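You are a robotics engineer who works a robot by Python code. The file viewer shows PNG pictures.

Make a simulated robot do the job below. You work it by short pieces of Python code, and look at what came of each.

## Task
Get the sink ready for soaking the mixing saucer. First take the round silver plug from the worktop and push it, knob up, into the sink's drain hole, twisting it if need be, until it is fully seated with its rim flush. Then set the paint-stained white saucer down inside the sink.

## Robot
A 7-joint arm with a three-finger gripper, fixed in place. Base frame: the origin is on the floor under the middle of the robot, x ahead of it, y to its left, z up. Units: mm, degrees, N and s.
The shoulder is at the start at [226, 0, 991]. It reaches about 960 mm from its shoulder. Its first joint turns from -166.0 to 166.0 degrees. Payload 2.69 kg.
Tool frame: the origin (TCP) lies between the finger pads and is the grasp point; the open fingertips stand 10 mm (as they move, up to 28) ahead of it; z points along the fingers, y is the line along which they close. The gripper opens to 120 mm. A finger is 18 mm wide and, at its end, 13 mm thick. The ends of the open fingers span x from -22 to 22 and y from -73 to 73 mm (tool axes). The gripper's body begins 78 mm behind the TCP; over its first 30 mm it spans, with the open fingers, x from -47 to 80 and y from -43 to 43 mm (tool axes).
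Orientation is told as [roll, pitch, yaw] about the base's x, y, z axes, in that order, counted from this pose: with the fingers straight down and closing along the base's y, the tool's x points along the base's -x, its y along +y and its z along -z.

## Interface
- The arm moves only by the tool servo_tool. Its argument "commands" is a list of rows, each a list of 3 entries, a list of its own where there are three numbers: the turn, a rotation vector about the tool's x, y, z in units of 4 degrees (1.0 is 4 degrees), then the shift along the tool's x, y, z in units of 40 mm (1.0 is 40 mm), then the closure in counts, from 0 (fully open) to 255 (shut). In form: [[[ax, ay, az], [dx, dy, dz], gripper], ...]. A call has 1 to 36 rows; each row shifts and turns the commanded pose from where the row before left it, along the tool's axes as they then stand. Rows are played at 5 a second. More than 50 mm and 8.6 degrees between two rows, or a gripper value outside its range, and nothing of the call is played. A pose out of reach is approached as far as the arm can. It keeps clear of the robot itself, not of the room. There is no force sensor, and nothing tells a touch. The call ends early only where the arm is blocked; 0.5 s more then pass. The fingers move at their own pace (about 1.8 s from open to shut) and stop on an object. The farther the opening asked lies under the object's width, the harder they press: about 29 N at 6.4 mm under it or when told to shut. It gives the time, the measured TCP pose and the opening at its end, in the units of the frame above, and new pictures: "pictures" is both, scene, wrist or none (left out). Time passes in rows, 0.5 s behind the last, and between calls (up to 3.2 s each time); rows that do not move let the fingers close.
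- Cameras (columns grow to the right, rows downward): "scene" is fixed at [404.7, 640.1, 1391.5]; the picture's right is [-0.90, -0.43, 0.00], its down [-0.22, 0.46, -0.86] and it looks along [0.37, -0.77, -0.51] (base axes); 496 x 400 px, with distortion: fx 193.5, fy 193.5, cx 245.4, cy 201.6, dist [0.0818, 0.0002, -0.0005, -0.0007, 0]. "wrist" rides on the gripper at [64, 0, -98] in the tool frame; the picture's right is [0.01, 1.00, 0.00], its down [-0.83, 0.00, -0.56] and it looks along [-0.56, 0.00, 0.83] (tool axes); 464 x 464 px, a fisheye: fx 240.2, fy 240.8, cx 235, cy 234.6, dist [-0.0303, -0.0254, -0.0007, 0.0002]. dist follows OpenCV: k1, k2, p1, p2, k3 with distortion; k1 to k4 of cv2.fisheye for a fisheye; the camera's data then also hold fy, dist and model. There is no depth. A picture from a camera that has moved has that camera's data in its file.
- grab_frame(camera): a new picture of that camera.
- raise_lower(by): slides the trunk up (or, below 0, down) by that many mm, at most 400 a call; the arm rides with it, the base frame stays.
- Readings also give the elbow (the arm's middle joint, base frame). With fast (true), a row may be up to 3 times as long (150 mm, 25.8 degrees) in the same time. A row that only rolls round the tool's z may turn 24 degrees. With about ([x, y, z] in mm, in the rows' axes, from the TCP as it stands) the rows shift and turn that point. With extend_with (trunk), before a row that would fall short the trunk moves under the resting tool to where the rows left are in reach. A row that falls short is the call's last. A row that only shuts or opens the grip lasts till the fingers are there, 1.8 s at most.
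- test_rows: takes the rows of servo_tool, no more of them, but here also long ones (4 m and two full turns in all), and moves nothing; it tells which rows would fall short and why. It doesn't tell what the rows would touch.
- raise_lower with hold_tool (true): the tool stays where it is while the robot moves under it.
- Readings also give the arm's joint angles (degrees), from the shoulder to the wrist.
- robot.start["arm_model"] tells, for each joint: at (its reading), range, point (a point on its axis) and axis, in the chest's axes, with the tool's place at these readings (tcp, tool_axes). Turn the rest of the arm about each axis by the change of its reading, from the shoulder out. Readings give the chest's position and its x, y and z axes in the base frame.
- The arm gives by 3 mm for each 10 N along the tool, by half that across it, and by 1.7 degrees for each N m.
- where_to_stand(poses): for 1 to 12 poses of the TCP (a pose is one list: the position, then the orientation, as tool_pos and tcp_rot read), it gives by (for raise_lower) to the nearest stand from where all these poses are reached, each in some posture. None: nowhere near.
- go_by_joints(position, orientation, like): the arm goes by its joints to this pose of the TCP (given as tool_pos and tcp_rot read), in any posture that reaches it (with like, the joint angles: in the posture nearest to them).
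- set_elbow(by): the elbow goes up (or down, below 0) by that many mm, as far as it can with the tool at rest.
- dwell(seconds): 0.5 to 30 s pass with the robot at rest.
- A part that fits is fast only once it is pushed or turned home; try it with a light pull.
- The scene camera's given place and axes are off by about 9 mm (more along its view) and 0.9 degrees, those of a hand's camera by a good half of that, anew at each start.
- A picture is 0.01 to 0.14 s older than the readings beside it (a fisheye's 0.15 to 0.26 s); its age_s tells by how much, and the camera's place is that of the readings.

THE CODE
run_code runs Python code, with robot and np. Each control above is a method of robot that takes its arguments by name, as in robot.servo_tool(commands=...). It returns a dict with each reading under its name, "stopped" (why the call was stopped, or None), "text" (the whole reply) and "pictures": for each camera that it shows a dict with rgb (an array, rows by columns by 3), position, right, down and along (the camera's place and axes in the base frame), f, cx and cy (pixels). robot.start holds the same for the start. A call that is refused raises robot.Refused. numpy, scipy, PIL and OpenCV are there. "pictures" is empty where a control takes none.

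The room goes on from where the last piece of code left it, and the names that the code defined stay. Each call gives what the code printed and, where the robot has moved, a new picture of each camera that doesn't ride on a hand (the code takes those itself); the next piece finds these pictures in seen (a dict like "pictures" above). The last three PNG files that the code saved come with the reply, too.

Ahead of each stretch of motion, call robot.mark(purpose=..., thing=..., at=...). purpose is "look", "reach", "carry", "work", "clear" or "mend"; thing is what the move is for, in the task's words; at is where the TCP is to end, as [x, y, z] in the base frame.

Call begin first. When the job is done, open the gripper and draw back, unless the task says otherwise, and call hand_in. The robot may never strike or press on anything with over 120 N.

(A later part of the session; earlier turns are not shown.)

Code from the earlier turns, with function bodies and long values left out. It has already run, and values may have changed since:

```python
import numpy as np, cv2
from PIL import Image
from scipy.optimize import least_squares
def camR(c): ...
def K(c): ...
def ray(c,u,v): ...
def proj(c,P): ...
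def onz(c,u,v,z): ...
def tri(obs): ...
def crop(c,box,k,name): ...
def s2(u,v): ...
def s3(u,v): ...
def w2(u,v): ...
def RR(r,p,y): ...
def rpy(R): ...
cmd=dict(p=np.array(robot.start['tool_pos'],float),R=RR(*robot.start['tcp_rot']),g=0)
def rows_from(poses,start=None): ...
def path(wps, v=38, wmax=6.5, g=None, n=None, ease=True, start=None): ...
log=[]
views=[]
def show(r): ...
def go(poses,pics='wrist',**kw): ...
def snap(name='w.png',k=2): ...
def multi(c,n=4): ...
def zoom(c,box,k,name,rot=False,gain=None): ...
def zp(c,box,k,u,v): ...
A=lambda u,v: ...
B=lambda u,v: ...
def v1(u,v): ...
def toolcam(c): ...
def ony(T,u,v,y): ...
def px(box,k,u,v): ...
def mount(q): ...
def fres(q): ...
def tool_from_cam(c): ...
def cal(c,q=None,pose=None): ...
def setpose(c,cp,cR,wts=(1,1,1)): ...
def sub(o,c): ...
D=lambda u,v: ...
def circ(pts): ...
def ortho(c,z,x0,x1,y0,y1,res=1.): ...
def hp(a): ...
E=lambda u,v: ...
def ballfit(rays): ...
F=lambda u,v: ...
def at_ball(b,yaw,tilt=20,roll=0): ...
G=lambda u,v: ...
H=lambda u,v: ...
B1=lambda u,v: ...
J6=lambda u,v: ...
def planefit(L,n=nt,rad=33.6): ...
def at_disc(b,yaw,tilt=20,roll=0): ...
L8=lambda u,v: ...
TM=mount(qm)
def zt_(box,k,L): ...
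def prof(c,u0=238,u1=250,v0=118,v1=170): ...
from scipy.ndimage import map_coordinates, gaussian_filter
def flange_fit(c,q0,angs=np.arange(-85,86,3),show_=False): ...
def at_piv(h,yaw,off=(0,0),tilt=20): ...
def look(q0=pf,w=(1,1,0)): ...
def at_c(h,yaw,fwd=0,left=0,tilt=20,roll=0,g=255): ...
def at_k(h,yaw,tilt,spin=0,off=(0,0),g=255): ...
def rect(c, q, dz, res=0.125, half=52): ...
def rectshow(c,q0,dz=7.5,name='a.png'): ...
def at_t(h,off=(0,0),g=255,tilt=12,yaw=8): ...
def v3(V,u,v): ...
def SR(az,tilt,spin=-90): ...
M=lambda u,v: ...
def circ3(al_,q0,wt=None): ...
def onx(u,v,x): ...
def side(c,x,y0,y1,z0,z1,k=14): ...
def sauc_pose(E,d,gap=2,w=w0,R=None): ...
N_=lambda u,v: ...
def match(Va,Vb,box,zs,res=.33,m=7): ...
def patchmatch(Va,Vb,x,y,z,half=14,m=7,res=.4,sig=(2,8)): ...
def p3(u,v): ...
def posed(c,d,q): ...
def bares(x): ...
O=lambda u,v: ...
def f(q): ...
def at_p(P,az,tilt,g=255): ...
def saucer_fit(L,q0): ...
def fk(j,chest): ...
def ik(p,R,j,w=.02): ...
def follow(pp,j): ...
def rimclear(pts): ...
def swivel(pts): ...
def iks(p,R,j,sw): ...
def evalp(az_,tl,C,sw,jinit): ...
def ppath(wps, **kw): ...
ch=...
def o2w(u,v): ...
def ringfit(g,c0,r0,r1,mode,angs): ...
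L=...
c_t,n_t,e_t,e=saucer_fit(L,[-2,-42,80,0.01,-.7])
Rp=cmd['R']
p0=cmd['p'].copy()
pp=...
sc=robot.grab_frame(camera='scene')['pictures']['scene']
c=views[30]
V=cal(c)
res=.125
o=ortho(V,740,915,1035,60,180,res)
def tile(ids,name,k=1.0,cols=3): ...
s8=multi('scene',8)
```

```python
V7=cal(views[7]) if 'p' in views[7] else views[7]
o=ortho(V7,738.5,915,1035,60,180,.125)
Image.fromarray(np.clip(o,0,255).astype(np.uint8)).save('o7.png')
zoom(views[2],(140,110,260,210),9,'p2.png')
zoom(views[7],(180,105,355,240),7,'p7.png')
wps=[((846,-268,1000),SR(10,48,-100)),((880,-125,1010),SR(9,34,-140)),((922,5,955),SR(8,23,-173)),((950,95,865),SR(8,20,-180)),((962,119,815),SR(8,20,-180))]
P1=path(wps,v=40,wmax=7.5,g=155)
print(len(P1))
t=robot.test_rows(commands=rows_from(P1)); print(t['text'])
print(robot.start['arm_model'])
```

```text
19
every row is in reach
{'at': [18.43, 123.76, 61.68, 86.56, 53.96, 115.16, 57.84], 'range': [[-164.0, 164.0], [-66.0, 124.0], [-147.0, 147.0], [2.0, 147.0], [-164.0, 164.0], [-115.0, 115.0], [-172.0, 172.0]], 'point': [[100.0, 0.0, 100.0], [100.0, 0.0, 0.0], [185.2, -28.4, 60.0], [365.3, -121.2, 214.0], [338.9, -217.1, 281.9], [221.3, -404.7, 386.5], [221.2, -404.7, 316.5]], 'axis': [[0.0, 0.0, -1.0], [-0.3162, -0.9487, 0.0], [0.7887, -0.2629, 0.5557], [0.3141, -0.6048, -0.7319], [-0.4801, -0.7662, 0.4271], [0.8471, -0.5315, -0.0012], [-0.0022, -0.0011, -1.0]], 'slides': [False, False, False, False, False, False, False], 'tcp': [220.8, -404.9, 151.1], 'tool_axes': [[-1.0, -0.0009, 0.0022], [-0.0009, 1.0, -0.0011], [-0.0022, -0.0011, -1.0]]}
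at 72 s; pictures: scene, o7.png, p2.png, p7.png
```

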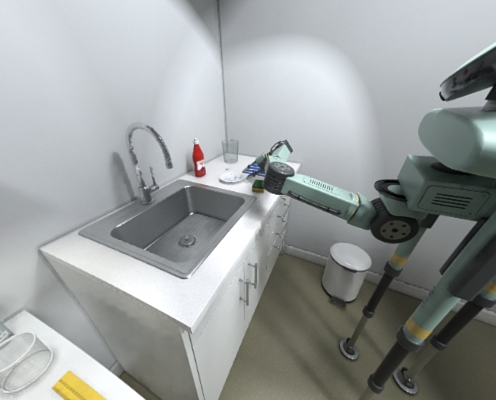

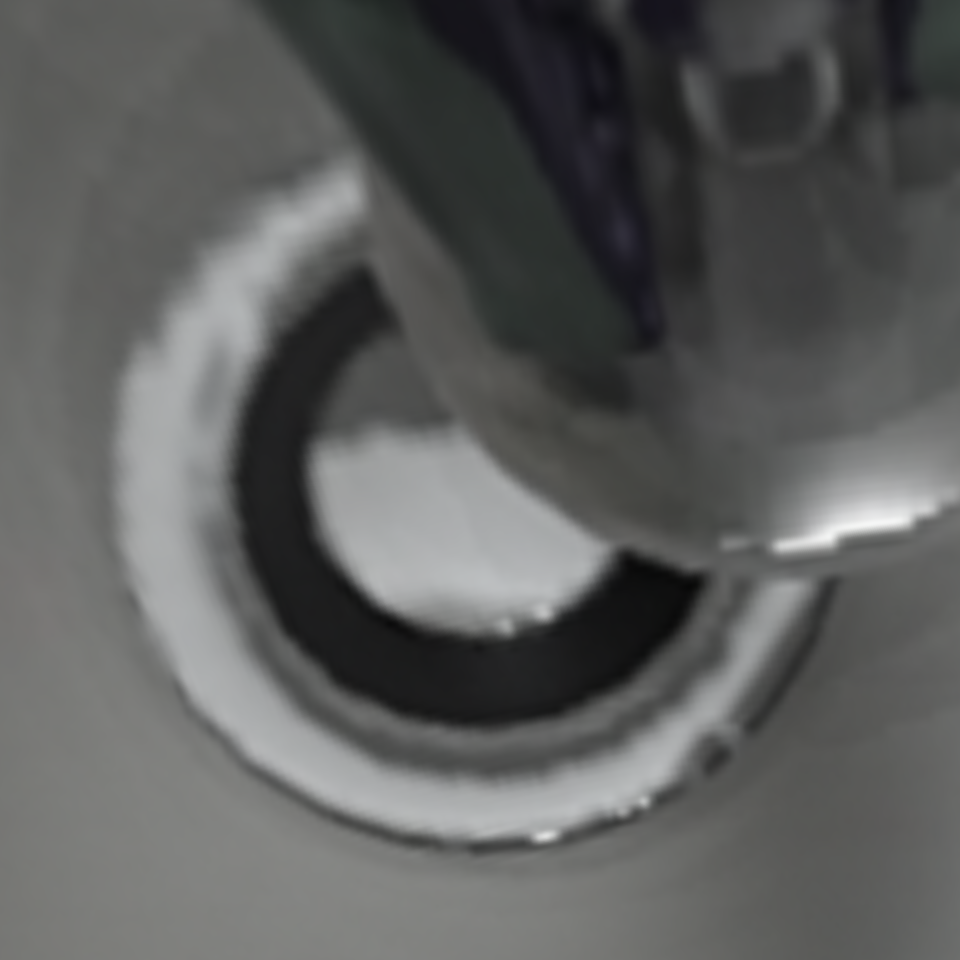

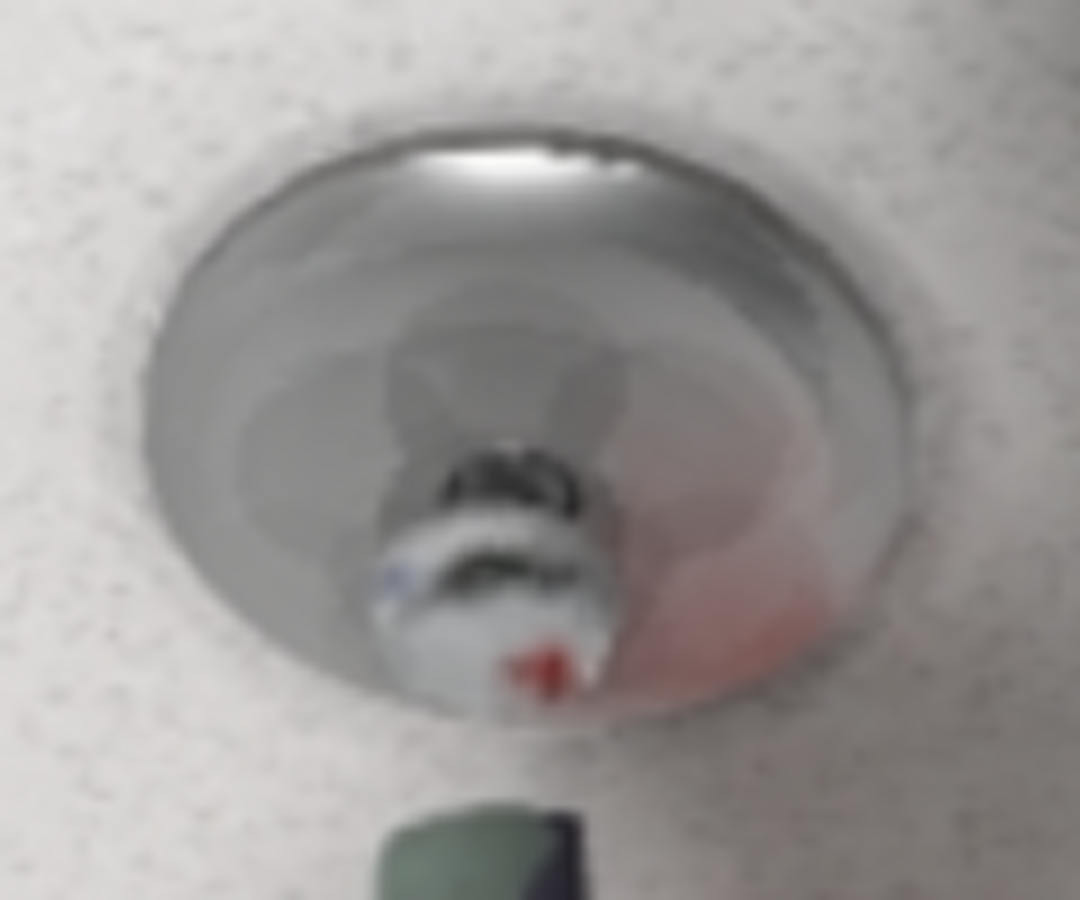

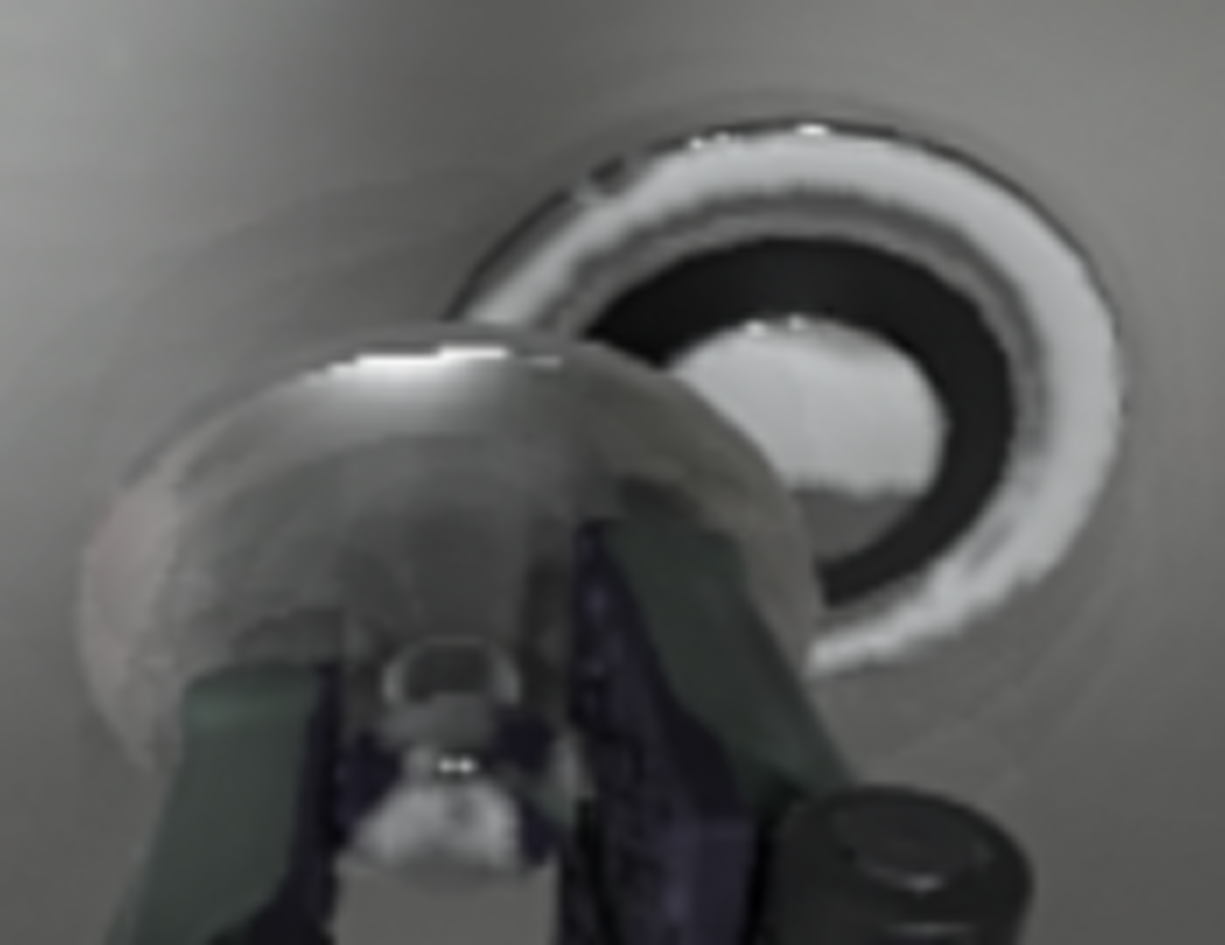

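```python
r0=log[-1]; print([k for k in r0.keys()])
j=np.array(r0['joints']) if 'joints' in r0 else None
print(j, ch)
tap=np.array([[979,119,1118],[985,119,1160],[1010,119,1220],[1080,119,1250],[1150,120,1220],[1175,120,1150],[1175,120,915]],float)
tapP=np.vstack([tap[i]+(tap[i+1]-tap[i])*np.linspace(0,1,10)[:,None] for i in range(len(tap)-1)])
body=np.array([[x_,y_,z_] for x_ in(-47,95) for y_ in(-45,45) for z_ in(-78,-140)]+[[x_,y_,28] for x_ in(-22,22) for y_ in(-37,37)],float)
def check(P,j,sw=8):
    for p,R,g in P:
        j=iks(p,R,j,sw); _,_,pts,_=fk(j,ch)
        B=p+body@R.T
        dt=min(np.linalg.norm(B[:,None]-tapP[None],axis=2).min(), np.linalg.norm(tapP-pts[5],axis=1).min()-55)
        print(p.round(0),'j',j.round(0),'rim',round(rimclear(pts)),'tap',round(dt),'lowest',B[B[:,2].argmin()].round(0))
    return j
check(P1,j)
```

```text
['stopped', 'text', 'clock', 'tool_pos', 'tcp_rot', 'grip_width', 'joint angles', 'elbow', "joints allow a turn about the tool's z of", 'trunk travel left (down, up)', 'chest position', 'chest axes', 'pictures']
None [ 125.7   -0.  1027.4]
Traceback (most recent call last):
  File "code76", line 14, in <module>
    check(P1,j)
    ~~~~~^^^^^^
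  File "code76", line 9, in check
    j=iks(p,R,j,sw); _,_,pts,_=fk(j,ch)
  File "code64", line 8, in iks
    return least_squares(f,j).x
           ~~~~~~~~~~~~~^^^^^
ValueError: Initial guess is outside of provided bounds
at 72 s; pictures: none, as the robot has not moved
```

```python
j=np.array(r0['joint angles']); check(P1,j)
```

```text
[ 840. -290.  979.] j [-10. 103.  88.  92. 128.  93.  -2.] rim 202 tap 412 lowest [ 835. -270.  932.]
[ 844. -276.  996.] j [-12. 105.  86.  91. 124.  92.  -5.] rim 213 tap 392 lowest [ 836. -260.  947.]
[ 849. -256. 1002.] j [-15. 106.  85.  91. 121.  91.  -9.] rim 221 tap 369 lowest [ 839. -245.  953.]
[ 854. -233. 1005.] j [-18. 106.  84.  91. 118.  91. -13.] rim 226 tap 345 lowest [ 842. -227.  955.]
[ 859. -209. 1007.] j [-20. 107.  84.  90. 114.  90. -17.] rim 232 tap 322 lowest [ 846. -209.  958.]
[ 865. -185. 1009.] j [-23. 107.  83.  89. 111.  88. -20.] rim 237 tap 299 lowest [ 850. -189.  960.]
[ 871. -159. 1010.] j [-26. 108.  83.  88. 108.  87. -24.] rim 242 tap 277 lowest [ 856. -169.  962.]
[ 878. -133. 1010.] j [-29. 108.  83.  87. 104.  85. -26.] rim 247 tap 257 lowest [ 862. -148.  963.]
[ 885. -107. 1008.] j [-31. 109.  83.  85. 101.  84. -29.] rim 249 tap 236 lowest [ 870. -127.  964.]
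[ 894.  -80. 1001.] j [-33. 108.  84.  82.  99.  83. -32.] rim 247 tap 201 lowest [ 879. -104.  958.]
[903. -53. 989.] j [-35. 108.  85.  80.  97.  82. -34.] rim 243 tap 160 lowest [890. -81. 948.]
[912. -25. 973.] j [-36. 107.  87.  77.  95.  81. -36.] rim 236 tap 122 lowest [901. -57. 935.]
[921.   2. 957.] j [-37. 106.  88.  73.  92.  80. -38.] rim 227 tap 86 lowest [912. -34. 921.]
[929.  29. 938.] j [-38. 104.  90.  71.  92.  78. -37.] rim 216 tap 53 lowest [921.  -7. 902.]
[937.  57. 912.] j [-39. 102.  91.  68.  91.  76. -36.] rim 200 tap 45 lowest [930.  20. 877.]
[945.  82. 883.] j [-39. 100.  93.  65.  91.  74. -34.] rim 181 tap 71 lowest [939.  45. 848.]
[953. 102. 852.] j [-39.  98.  95.  61.  91.  72. -32.] rim 161 tap 63 lowest [937. 138. 819.]
[959. 114. 827.] j [-38.  96.  96.  59.  92.  70. -30.] rim 140 tap 67 lowest [943. 149. 793.]
[962. 119. 815.] j [-38.  95.  97.  57.  92.  69. -29.] rim 129 tap 72 lowest [946. 154. 781.]
at 72 s; pictures: none, as the robot has not moved
```

```python
wps=[((846,-268,1000),SR(10,48,-100)),((878,-130,1003),SR(9,34,-140)),((915,0,935),SR(8,23,-173)),((946,88,850),SR(8,20,-180)),((963,119,812),SR(8,20,-180))]
P1=path(wps,v=40,wmax=7.5,g=155)
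check(P1[8:],j)
t=robot.test_rows(commands=rows_from(P1)); print(t['text'])
robot.mark(purpose='mend',thing='round silver plug',at=[963.,119.,812.])
r=go(P1)
c=snap('w.png',2); setpose(c,cmd['p'],cmd['R']); c['avg']=multi('wrist',10); V33=cal(c)
o=ortho(V33,740,915,1035,60,180,.125)
Image.fromarray(np.clip((o-30)*1.6,0,255).astype(np.uint8)).save('o.png')
print(V33['position'])
```

```text
[ 885. -102.  998.] j [-32. 108.  84.  85. 101.  84. -31.] rim 245 tap 232 lowest [ 870. -124.  954.]
[893. -74. 985.] j [-34. 107.  85.  83.  99.  83. -34.] rim 240 tap 190 lowest [ 879. -100.  943.]
[901. -45. 967.] j [-36. 106.  86.  81.  97.  81. -37.] rim 232 tap 150 lowest [889. -75. 927.]
[910. -16. 947.] j [-37. 105.  88.  78.  95.  80. -40.] rim 222 tap 112 lowest [900. -50. 909.]
[919.  12. 926.] j [-38. 103.  90.  75.  93.  78. -40.] rim 210 tap 77 lowest [911. -24. 890.]
[928.  40. 901.] j [-39. 102.  91.  72.  93.  76. -39.] rim 194 tap 64 lowest [920.   3. 866.]
[938.  68. 872.] j [-39.  99.  93.  68.  93.  74. -37.] rim 176 tap 81 lowest [931.  30. 838.]
[949.  93. 844.] j [-39.  97.  95.  63.  92.  72. -34.] rim 154 tap 73 lowest [932. 128. 810.]
[958. 111. 822.] j [-38.  95.  96.  59.  92.  70. -31.] rim 135 tap 72 lowest [942. 146. 788.]
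[963. 119. 812.] j [-38.  94.  97.  57.  92.  69. -29.] rim 127 tap 73 lowest [947. 154. 778.]
every row is in reach
{'stopped': None, 'clock': 75.9, 'tool_pos': [963.3, 119.4, 811.9], 'tcp_rot': [0.2, 19.8, -172.3], 'grip_width': 46.5, 'joint angles': [-36.3, 81.1, 72.3, 56.9, 115.6, 81.6, -25.4], 'elbow': [535.6, 186.6, 983.4], 'chest position': [126.7, 0.6, 1029.3]}
cmd [963. 119. 812.] [   0.   20. -172.] err [ 0.3  0.4 -0.1]
view 33
from cam [962.8 117.1 812.2] [   0.26   19.78 -172.13] -> used [963.  118.5 812. ] [ 1.5000e-01  1.9860e+01 -1.7214e+02]
[994.18052909 129.59856032 927.73812852]
at 76 s; pictures: scene, w.png, o.png
```

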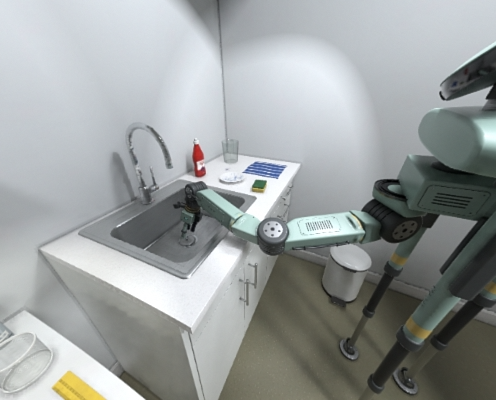

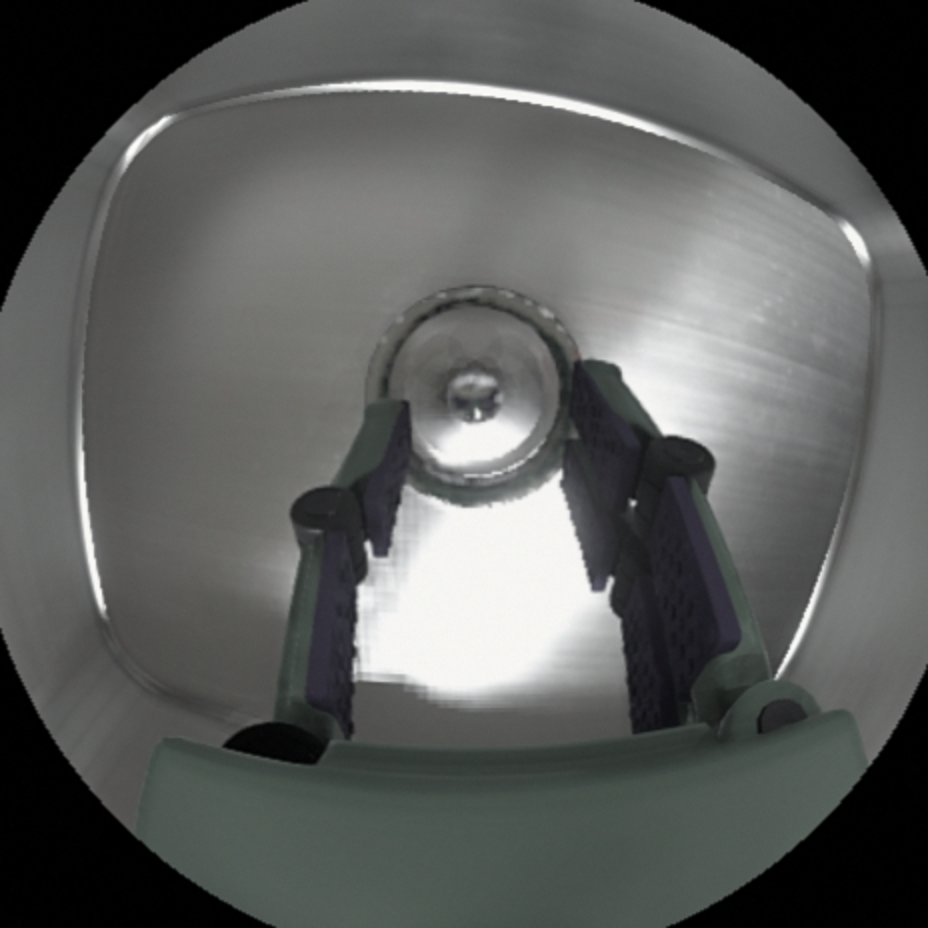

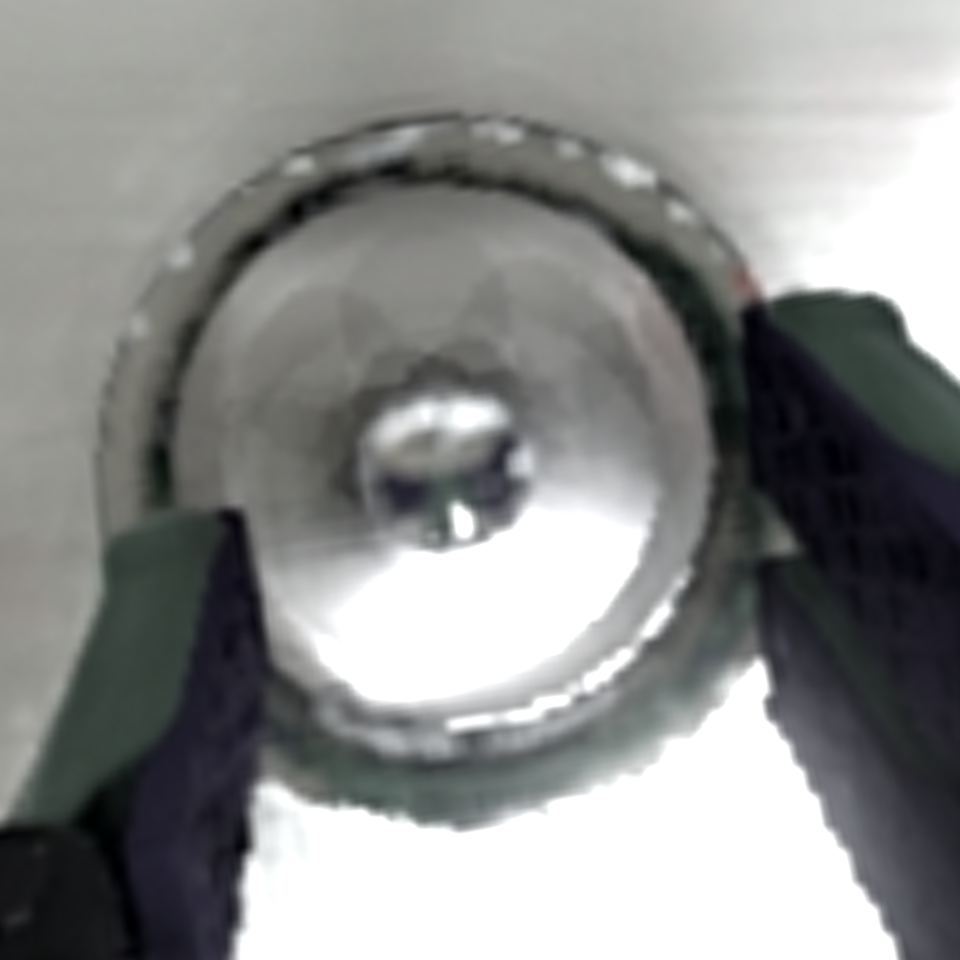

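```python
res=.125
def topfit(V,z=740,name='o.png',fc=(975.5,122.3),pc=(978,124.3),fa=None,pa=None):
    o=ortho(V,z,915,1035,60,180,.125); g=o.mean(2)
    fa=np.arange(-40,98,2) if fa is None else fa
    pa=np.arange(-100,100,2) if pa is None else pa
    F=ringfit(g,fc,43.3,47.5,'min',fa); Pl=ringfit(g,pc,32,36,'grad',pa)
    print('flange',F[:3],'plug',Pl[:3],'off',(Pl[0]-F[0])[:2].round(2))
    im=np.clip((o-30)*1.6,0,255).astype(np.uint8).copy()
    for X,col in((F,(255,0,0)),(Pl,(0,255,255))):
        for p_ in X[3]: cv2.circle(im,(int((180-p_[1])/res),int((1035-p_[0])/res)),2,col,-1)
        for an in np.radians(np.arange(0,360,5)):
            p_=X[0][:2]+X[0][2]*np.array([np.cos(an),np.sin(an)]); cv2.circle(im,(int((180-p_[1])/res),int((1035-p_[0])/res)),1,(255,255,0),-1)
    Image.fromarray(im).save(name); return F,Pl
F,Pl=topfit(V33)
zoom(views[33],(175,135,305,265),8,'z.png')
V30=cal(views[30])
F0,Pl0=topfit(V30,name='o30.png',fc=(972,122),pc=(975,124),fa=np.arange(-170,80,2),pa=np.arange(-180,180,2))
print(V30['position'])
```

```text
flange (array([975.73, 122.68,  44.56]), 63, np.float64(0.53)) plug (array([978.29, 124.69,  33.72]), 100, np.float64(0.42)) off [2.56 2.01]
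flange (array([972.73, 122.07,  45.57]), 84, np.float64(0.52)) plug (array([975.45, 124.6 ,  34.1 ]), 180, np.float64(0.35)) off [2.72 2.53]
[966.59865992  48.88460742 990.27455782]
at 76 s; pictures: o.png, z.png, o30.png
```

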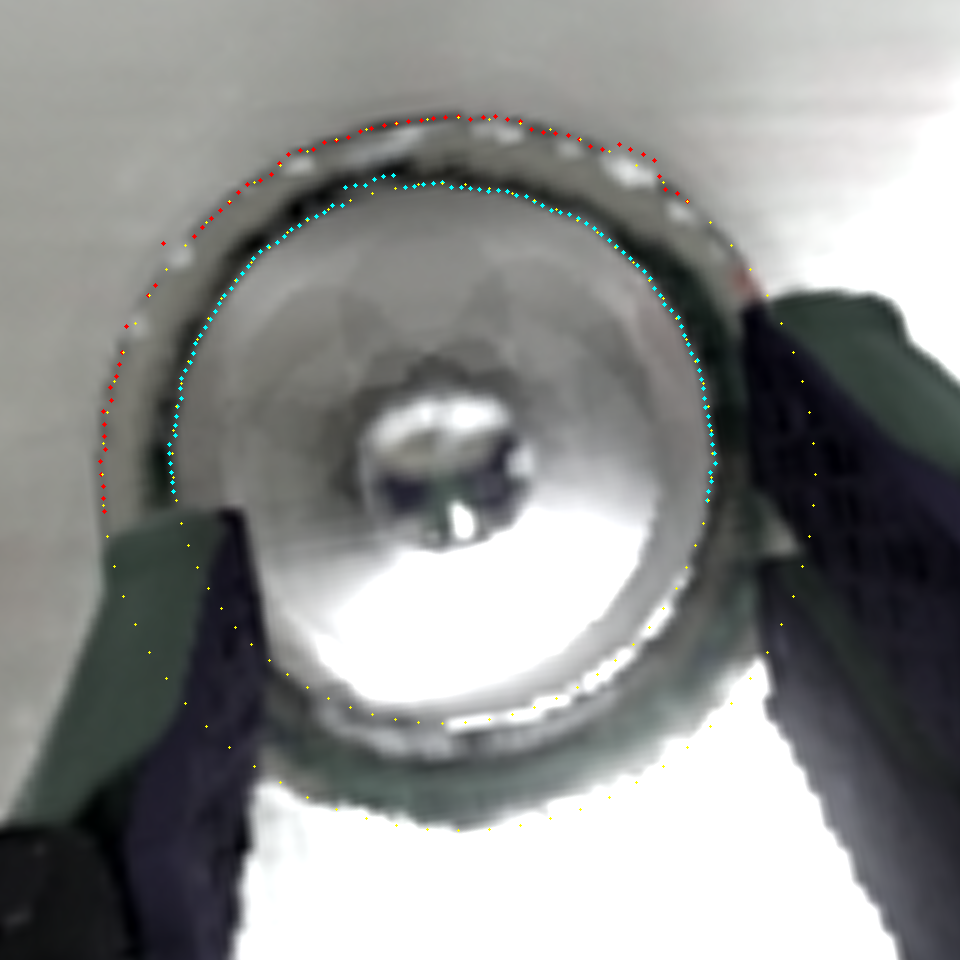

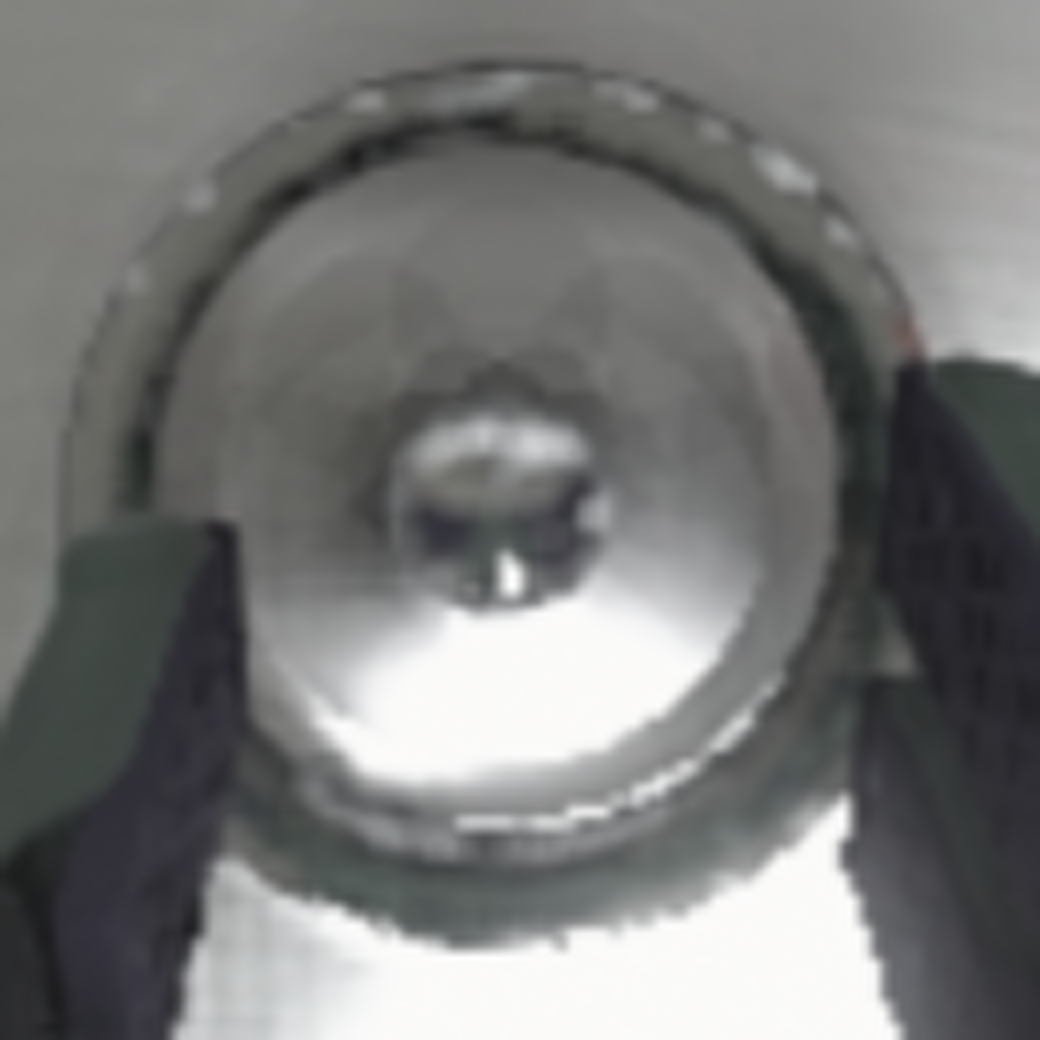

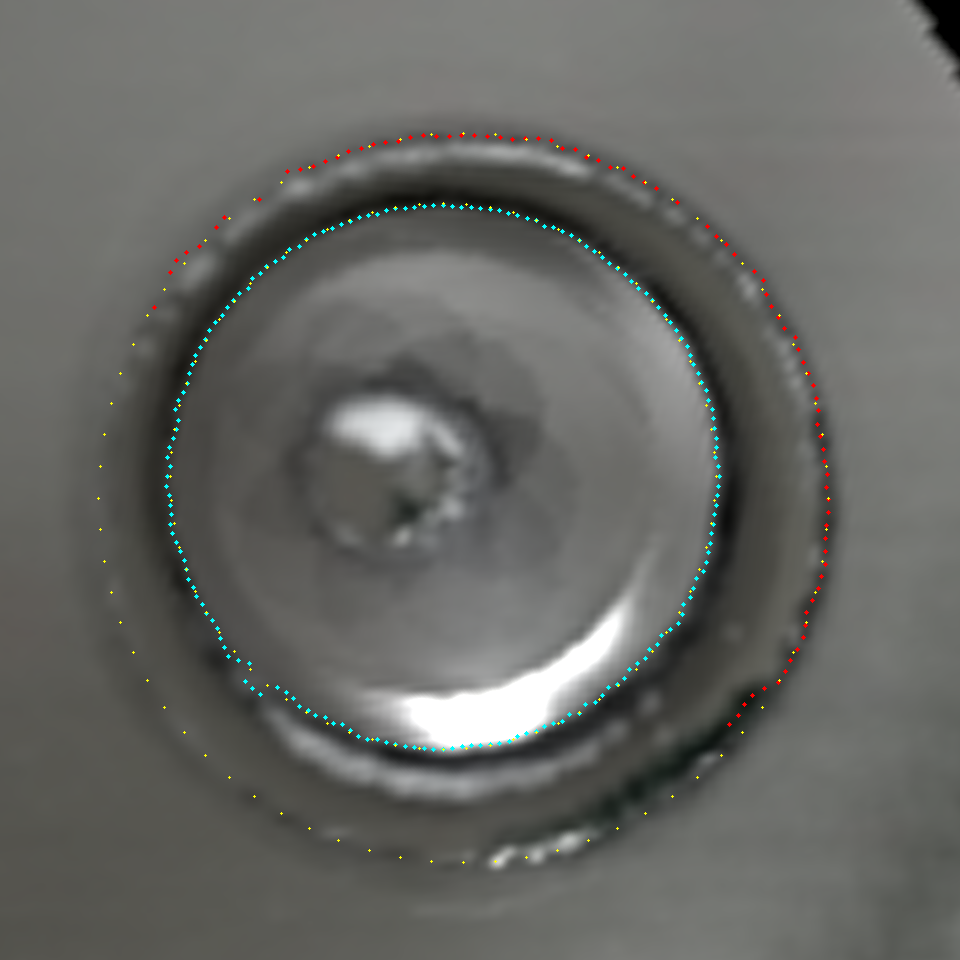

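```python
c=views[33]
K=np.array([978.4,124.7,761.8])
Kt=c['R'].T@(K-c['p']); K_cmd=cmd['p']+cmd['R']@Kt; print(Kt,K_cmd)
Rg=SR(8,15,-180); kt=np.array([0,-0.5,22.])
pg=K_cmd-Rg@kt
P2=path([(pg+[-1,-1,12],SR(8,16,-180)),(pg,Rg)],v=10,wmax=3,g=165)
P2+=[(pg,Rg,255)]
print(len(P2),pg)
t=robot.test_rows(commands=rows_from(P2)); print(t['text'])
robot.mark(purpose='mend',thing='round silver plug',at=[float(v) for v in pg])
r=go(P2)
def shot(n=10):
    c=snap('w.png',2); setpose(c,cmd['p'],cmd['R']); c['avg']=multi('wrist',n); return cal(c)
V34=shot()
F,Pl=topfit(V34,z=738.5,fa=np.arange(-70,98,2),pa=np.arange(-60,80,2))
print(V34['position'])
zoom(views[-1],(155,105,325,275),6,'z.png',gain=(20,200))
```

```text
[-1.96242455 -4.19146782 52.6949624 ] [978.43787352 125.4023114  761.81174396]
7 [972.86885488 124.11472309 783.06211213]
every row is in reach
{'stopped': None, 'clock': 78.2, 'tool_pos': [973.6, 123.8, 782.0], 'tcp_rot': [0.1, 14.8, -172.1], 'grip_width': 20.8, 'joint angles': [-29.7, 81.7, 72.4, 42.3, 113.3, 81.3, -18.5], 'elbow': [553.0, 149.3, 987.6], 'chest position': [126.6, 0.6, 1029.2]}
cmd [972.9 124.1 783.1] [  -0.   15. -172.] err [ 0.7 -0.3 -1.1]
view 34
from cam [973.3 124.1 781.3] [ 2.0000e-02  1.4830e+01 -1.7212e+02] -> used [973.2 124.  782.1] [ 4.0000e-02  1.4880e+01 -1.7207e+02]
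flange (array([973.61, 116.  ,  43.98]), 58, np.float64(0.84)) plug (array([975.  , 124.3 ,  34.44]), 67, np.float64(0.7)) off [1.39 8.3 ]
[1014.22483454  136.30881223  894.57016645]
at 78 s; pictures: scene, w.png, o.png, z.png
```

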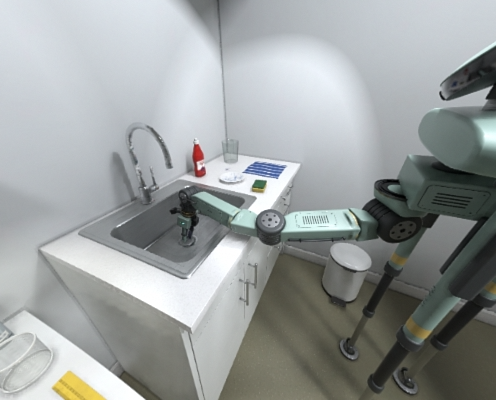

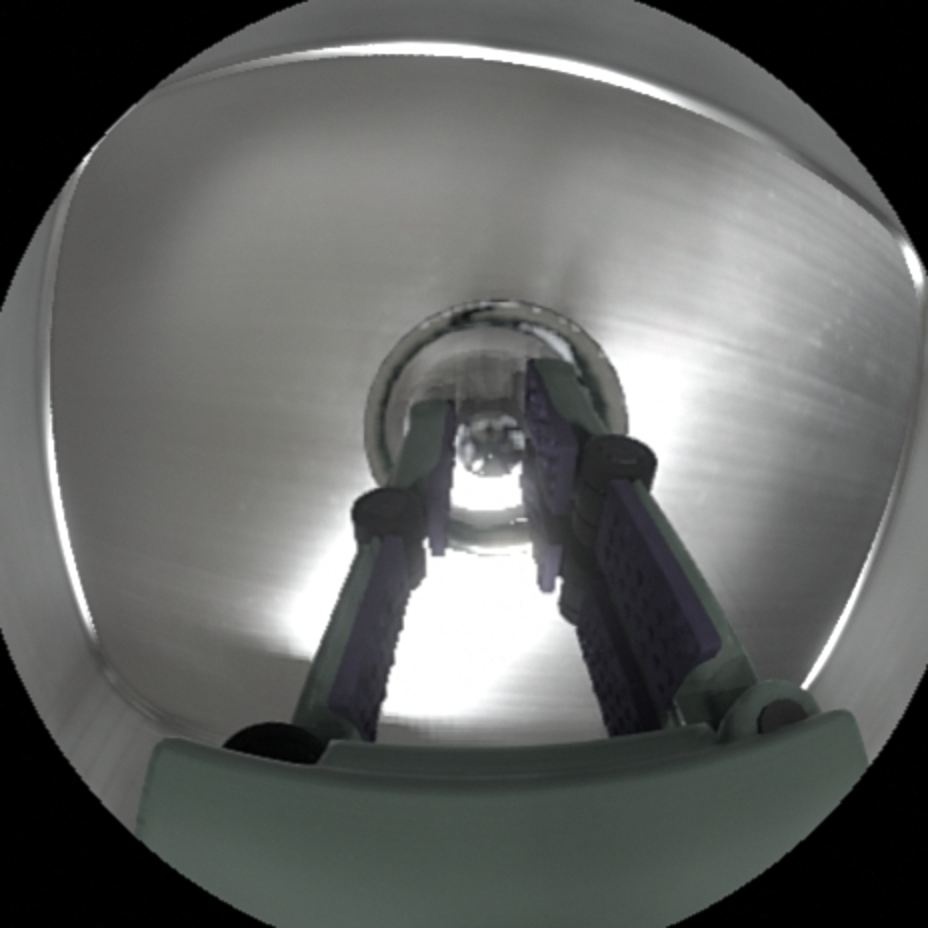

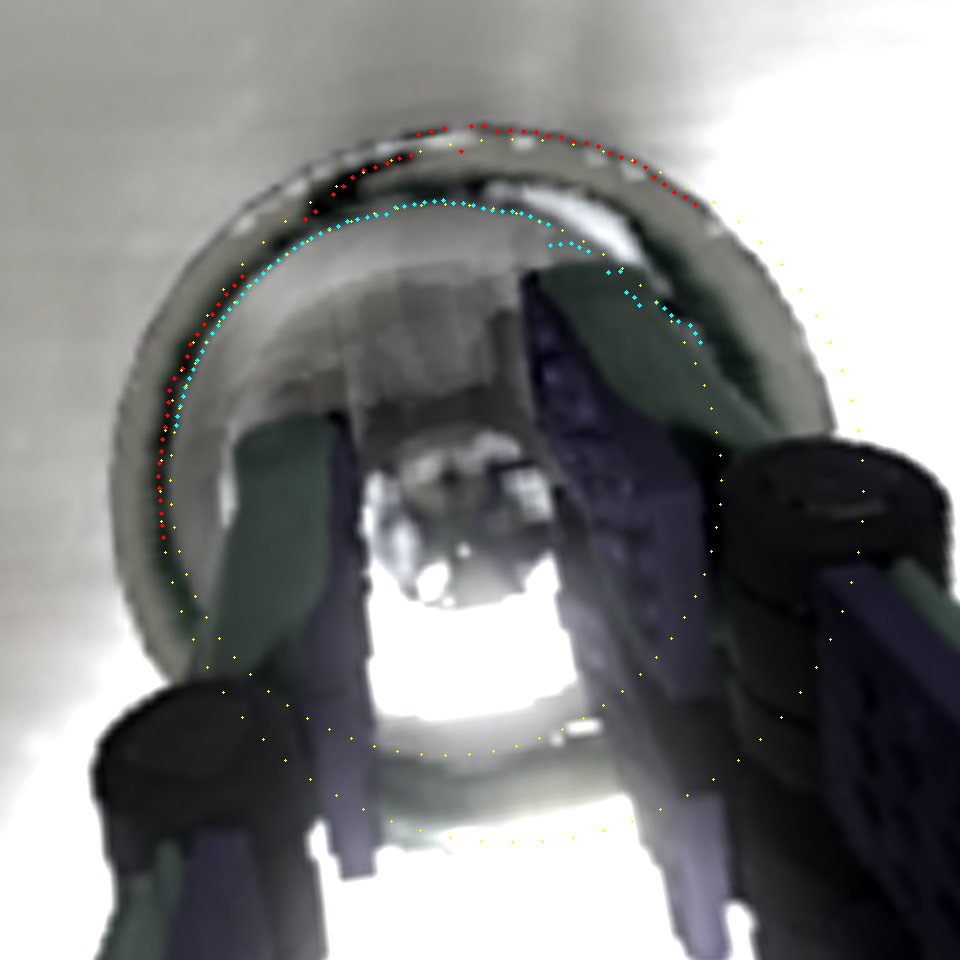

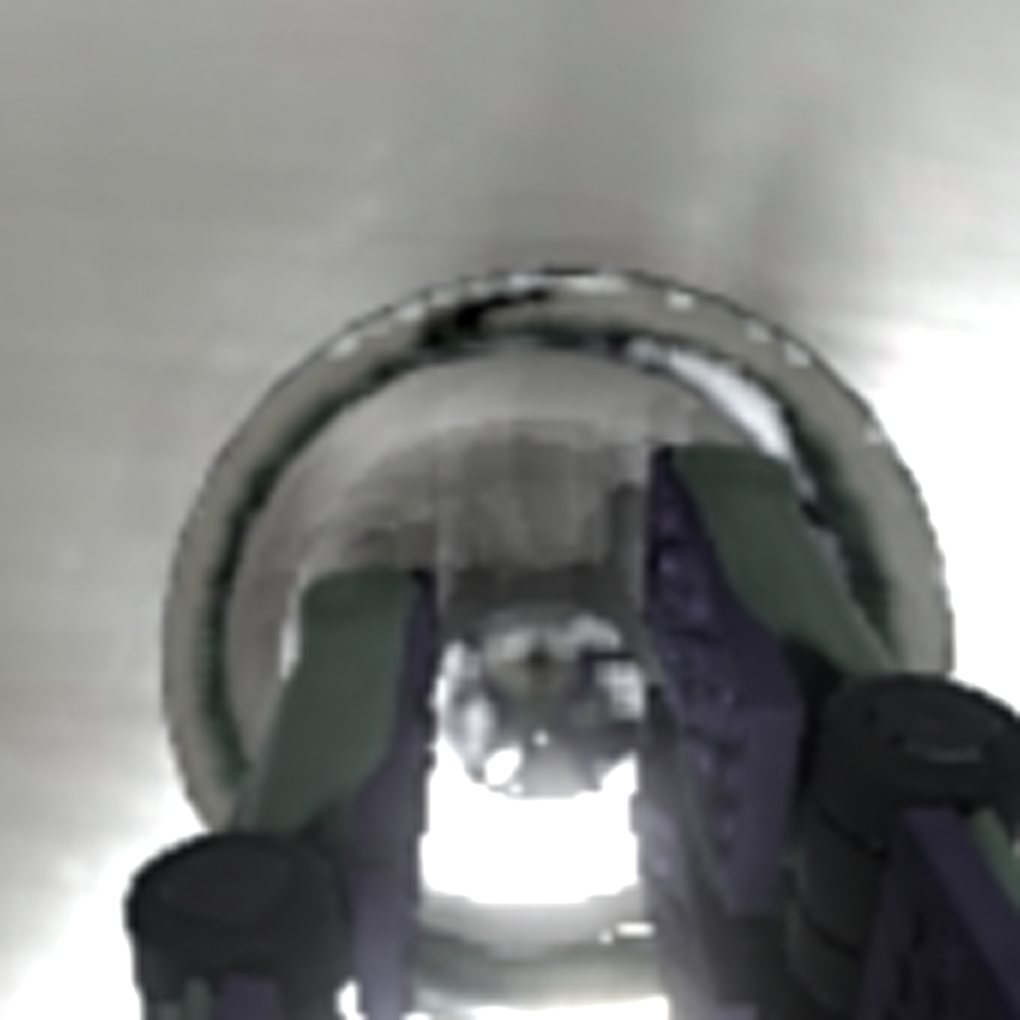

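```python
def ringfit2(g,c0,r0,r1,sign,angs,rfix=None,sm=4):
    c0=np.array(c0,float)
    for it in range(4):
        P=[]
        for an in np.radians(angs):
            rr=np.arange(r0,r1,.05); xy=c0+rr[:,None]*[np.cos(an),np.sin(an)]
            pr=map_coordinates(g,[(1035-xy[:,0])/res,(180-xy[:,1])/res],order=1)
            i=np.argmax(sign*np.gradient(gaussian_filter(pr,sm)))
            if 3<i<len(rr)-4: P.append(xy[i])
        P=np.array(P)
        s=least_squares(lambda q:np.r_[np.hypot(*(P-q[:2]).T)-q[2],0 if rfix is None else 30*(q[2]-rfix)],[*c0,(r0+r1)/2 if rfix is None else rfix],loss='soft_l1',f_scale=.2); c0=s.x[:2]
    return s.x.round(2),len(P),s.fun.std().round(2),P
def topfit(V,z=738.5,name='o.png',fc=(974,120.6),pc=(975,124),fa=None,pa=None,rp=None,rf=None):
    o=ortho(V,z,915,1035,60,180,.125); g=o.mean(2)
    fa=np.arange(-76,118,2) if fa is None else fa
    pa=np.arange(-8,110,2) if pa is None else pa
    F=ringfit2(g,fc,44.3,47.7,1,fa,rf); Pl=ringfit2(g,pc,32,36,-1,pa,rp)
    print('flange',F[:3],'plug',Pl[:3],'off',(Pl[0]-F[0])[:2].round(2))
    im=np.clip((o-30)*1.6,0,255).astype(np.uint8).copy()
    for X,col in((F,(255,0,0)),(Pl,(0,255,255))):
        for p_ in X[3]: cv2.circle(im,(int((180-p_[1])/res),int((1035-p_[0])/res)),2,col,-1)
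        for an in np.radians(np.arange(0,360,5)):
            p_=X[0][:2]+X[0][2]*np.array([np.cos(an),np.sin(an)]); cv2.circle(im,(int((180-p_[1])/res),int((1035-p_[0])/res)),1,(255,255,0),-1)
    Image.fromarray(im).save(name); return F,Pl
F,Pl=topfit(V34)
F,Pl=topfit(V34,rp=34.0)
F3,Pl3=topfit(V33,name='o33.png',fc=(975.5,122.5),pc=(978.2,124.6),fa=np.r_[np.arange(-56,98,2),np.arange(150,236,2)],pa=np.arange(-100,100,2))
```

```text
flange (array([973.73, 120.56,  45.85]), 97, np.float64(0.24)) plug (array([975.08, 124.51,  34.58]), 59, np.float64(0.3)) off [1.35 3.95]
flange (array([973.73, 120.56,  45.85]), 97, np.float64(0.24)) plug (array([975.58, 125.  ,  34.  ]), 59, np.float64(0.4)) off [1.85 4.44]
flange (array([976.1 , 123.27,  45.18]), 120, np.float64(0.6)) plug (array([978.16, 124.66,  33.99]), 100, np.float64(0.42)) off [2.06 1.39]
at 78 s; pictures: o.png, o33.png
```

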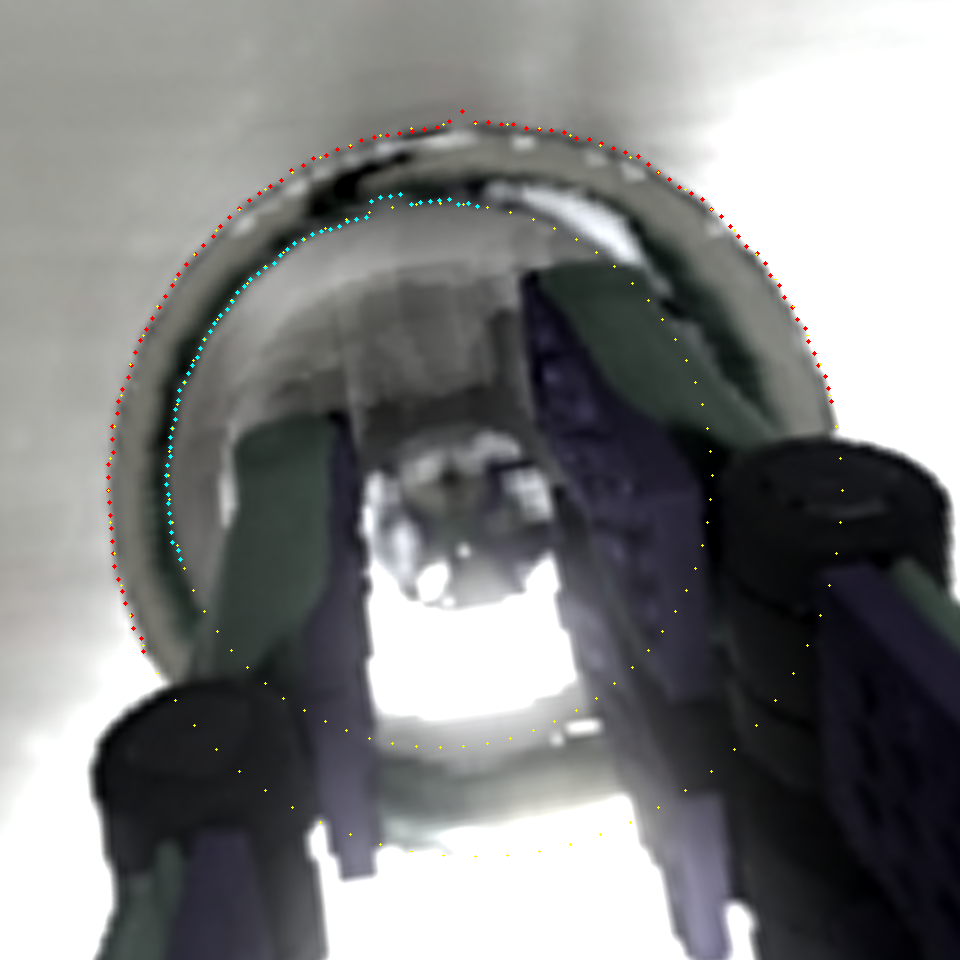

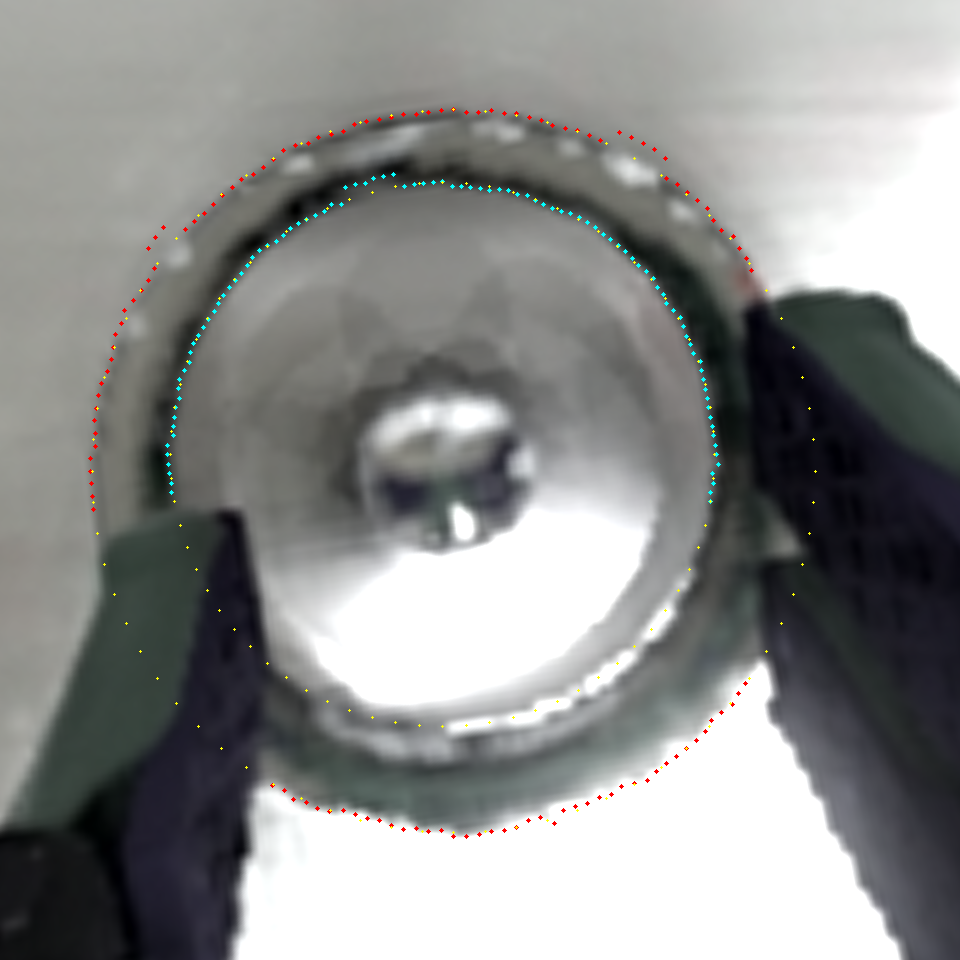

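```python
p0=cmd['p'].copy(); d=np.array([-2.9,-4.0,0])
P3=[(p0+d*.3+[0,0,.8],Rg,255),(p0+d*.8+[0,0,.8],Rg,255),(p0+d,Rg,255)]
robot.mark(purpose='mend',thing='round silver plug',at=[float(v) for v in p0+d])
r=go(P3)
V35=shot()
F,Pl=topfit(V35,pc=(973,120.6),pa=np.arange(-20,110,2))
print(V35['position'])
zoom(views[-1],(155,105,325,275),6,'z.png',gain=(20,200))
```

```text
{'stopped': None, 'clock': 79.3, 'tool_pos': [970.4, 119.6, 782.7], 'tcp_rot': [0.0, 14.9, -172.1], 'grip_width': 20.8, 'joint angles': [-30.5, 81.3, 72.7, 44.6, 113.5, 81.7, -19.9], 'elbow': [551.4, 151.0, 984.9], 'chest position': [126.6, 0.6, 1029.3]}
cmd [970.  120.1 783.1] [  -0.   15. -172.] err [ 0.4 -0.5 -0.4]
view 35
from cam [969.7 119.8 782.7] [-2.0000e-02  1.4790e+01 -1.7203e+02] -> used [970.  119.9 782.8] [-1.0000e-02  1.4900e+01 -1.7204e+02]
flange (array([972.72, 120.81,  46.03]), 97, np.float64(0.33)) plug (array([971.88, 120.31,  34.72]), 65, np.float64(0.34)) off [-0.84 -0.5 ]
[1010.9630045   132.11241888  895.29851594]
at 79 s; pictures: scene, w.png, o.png, z.png
```

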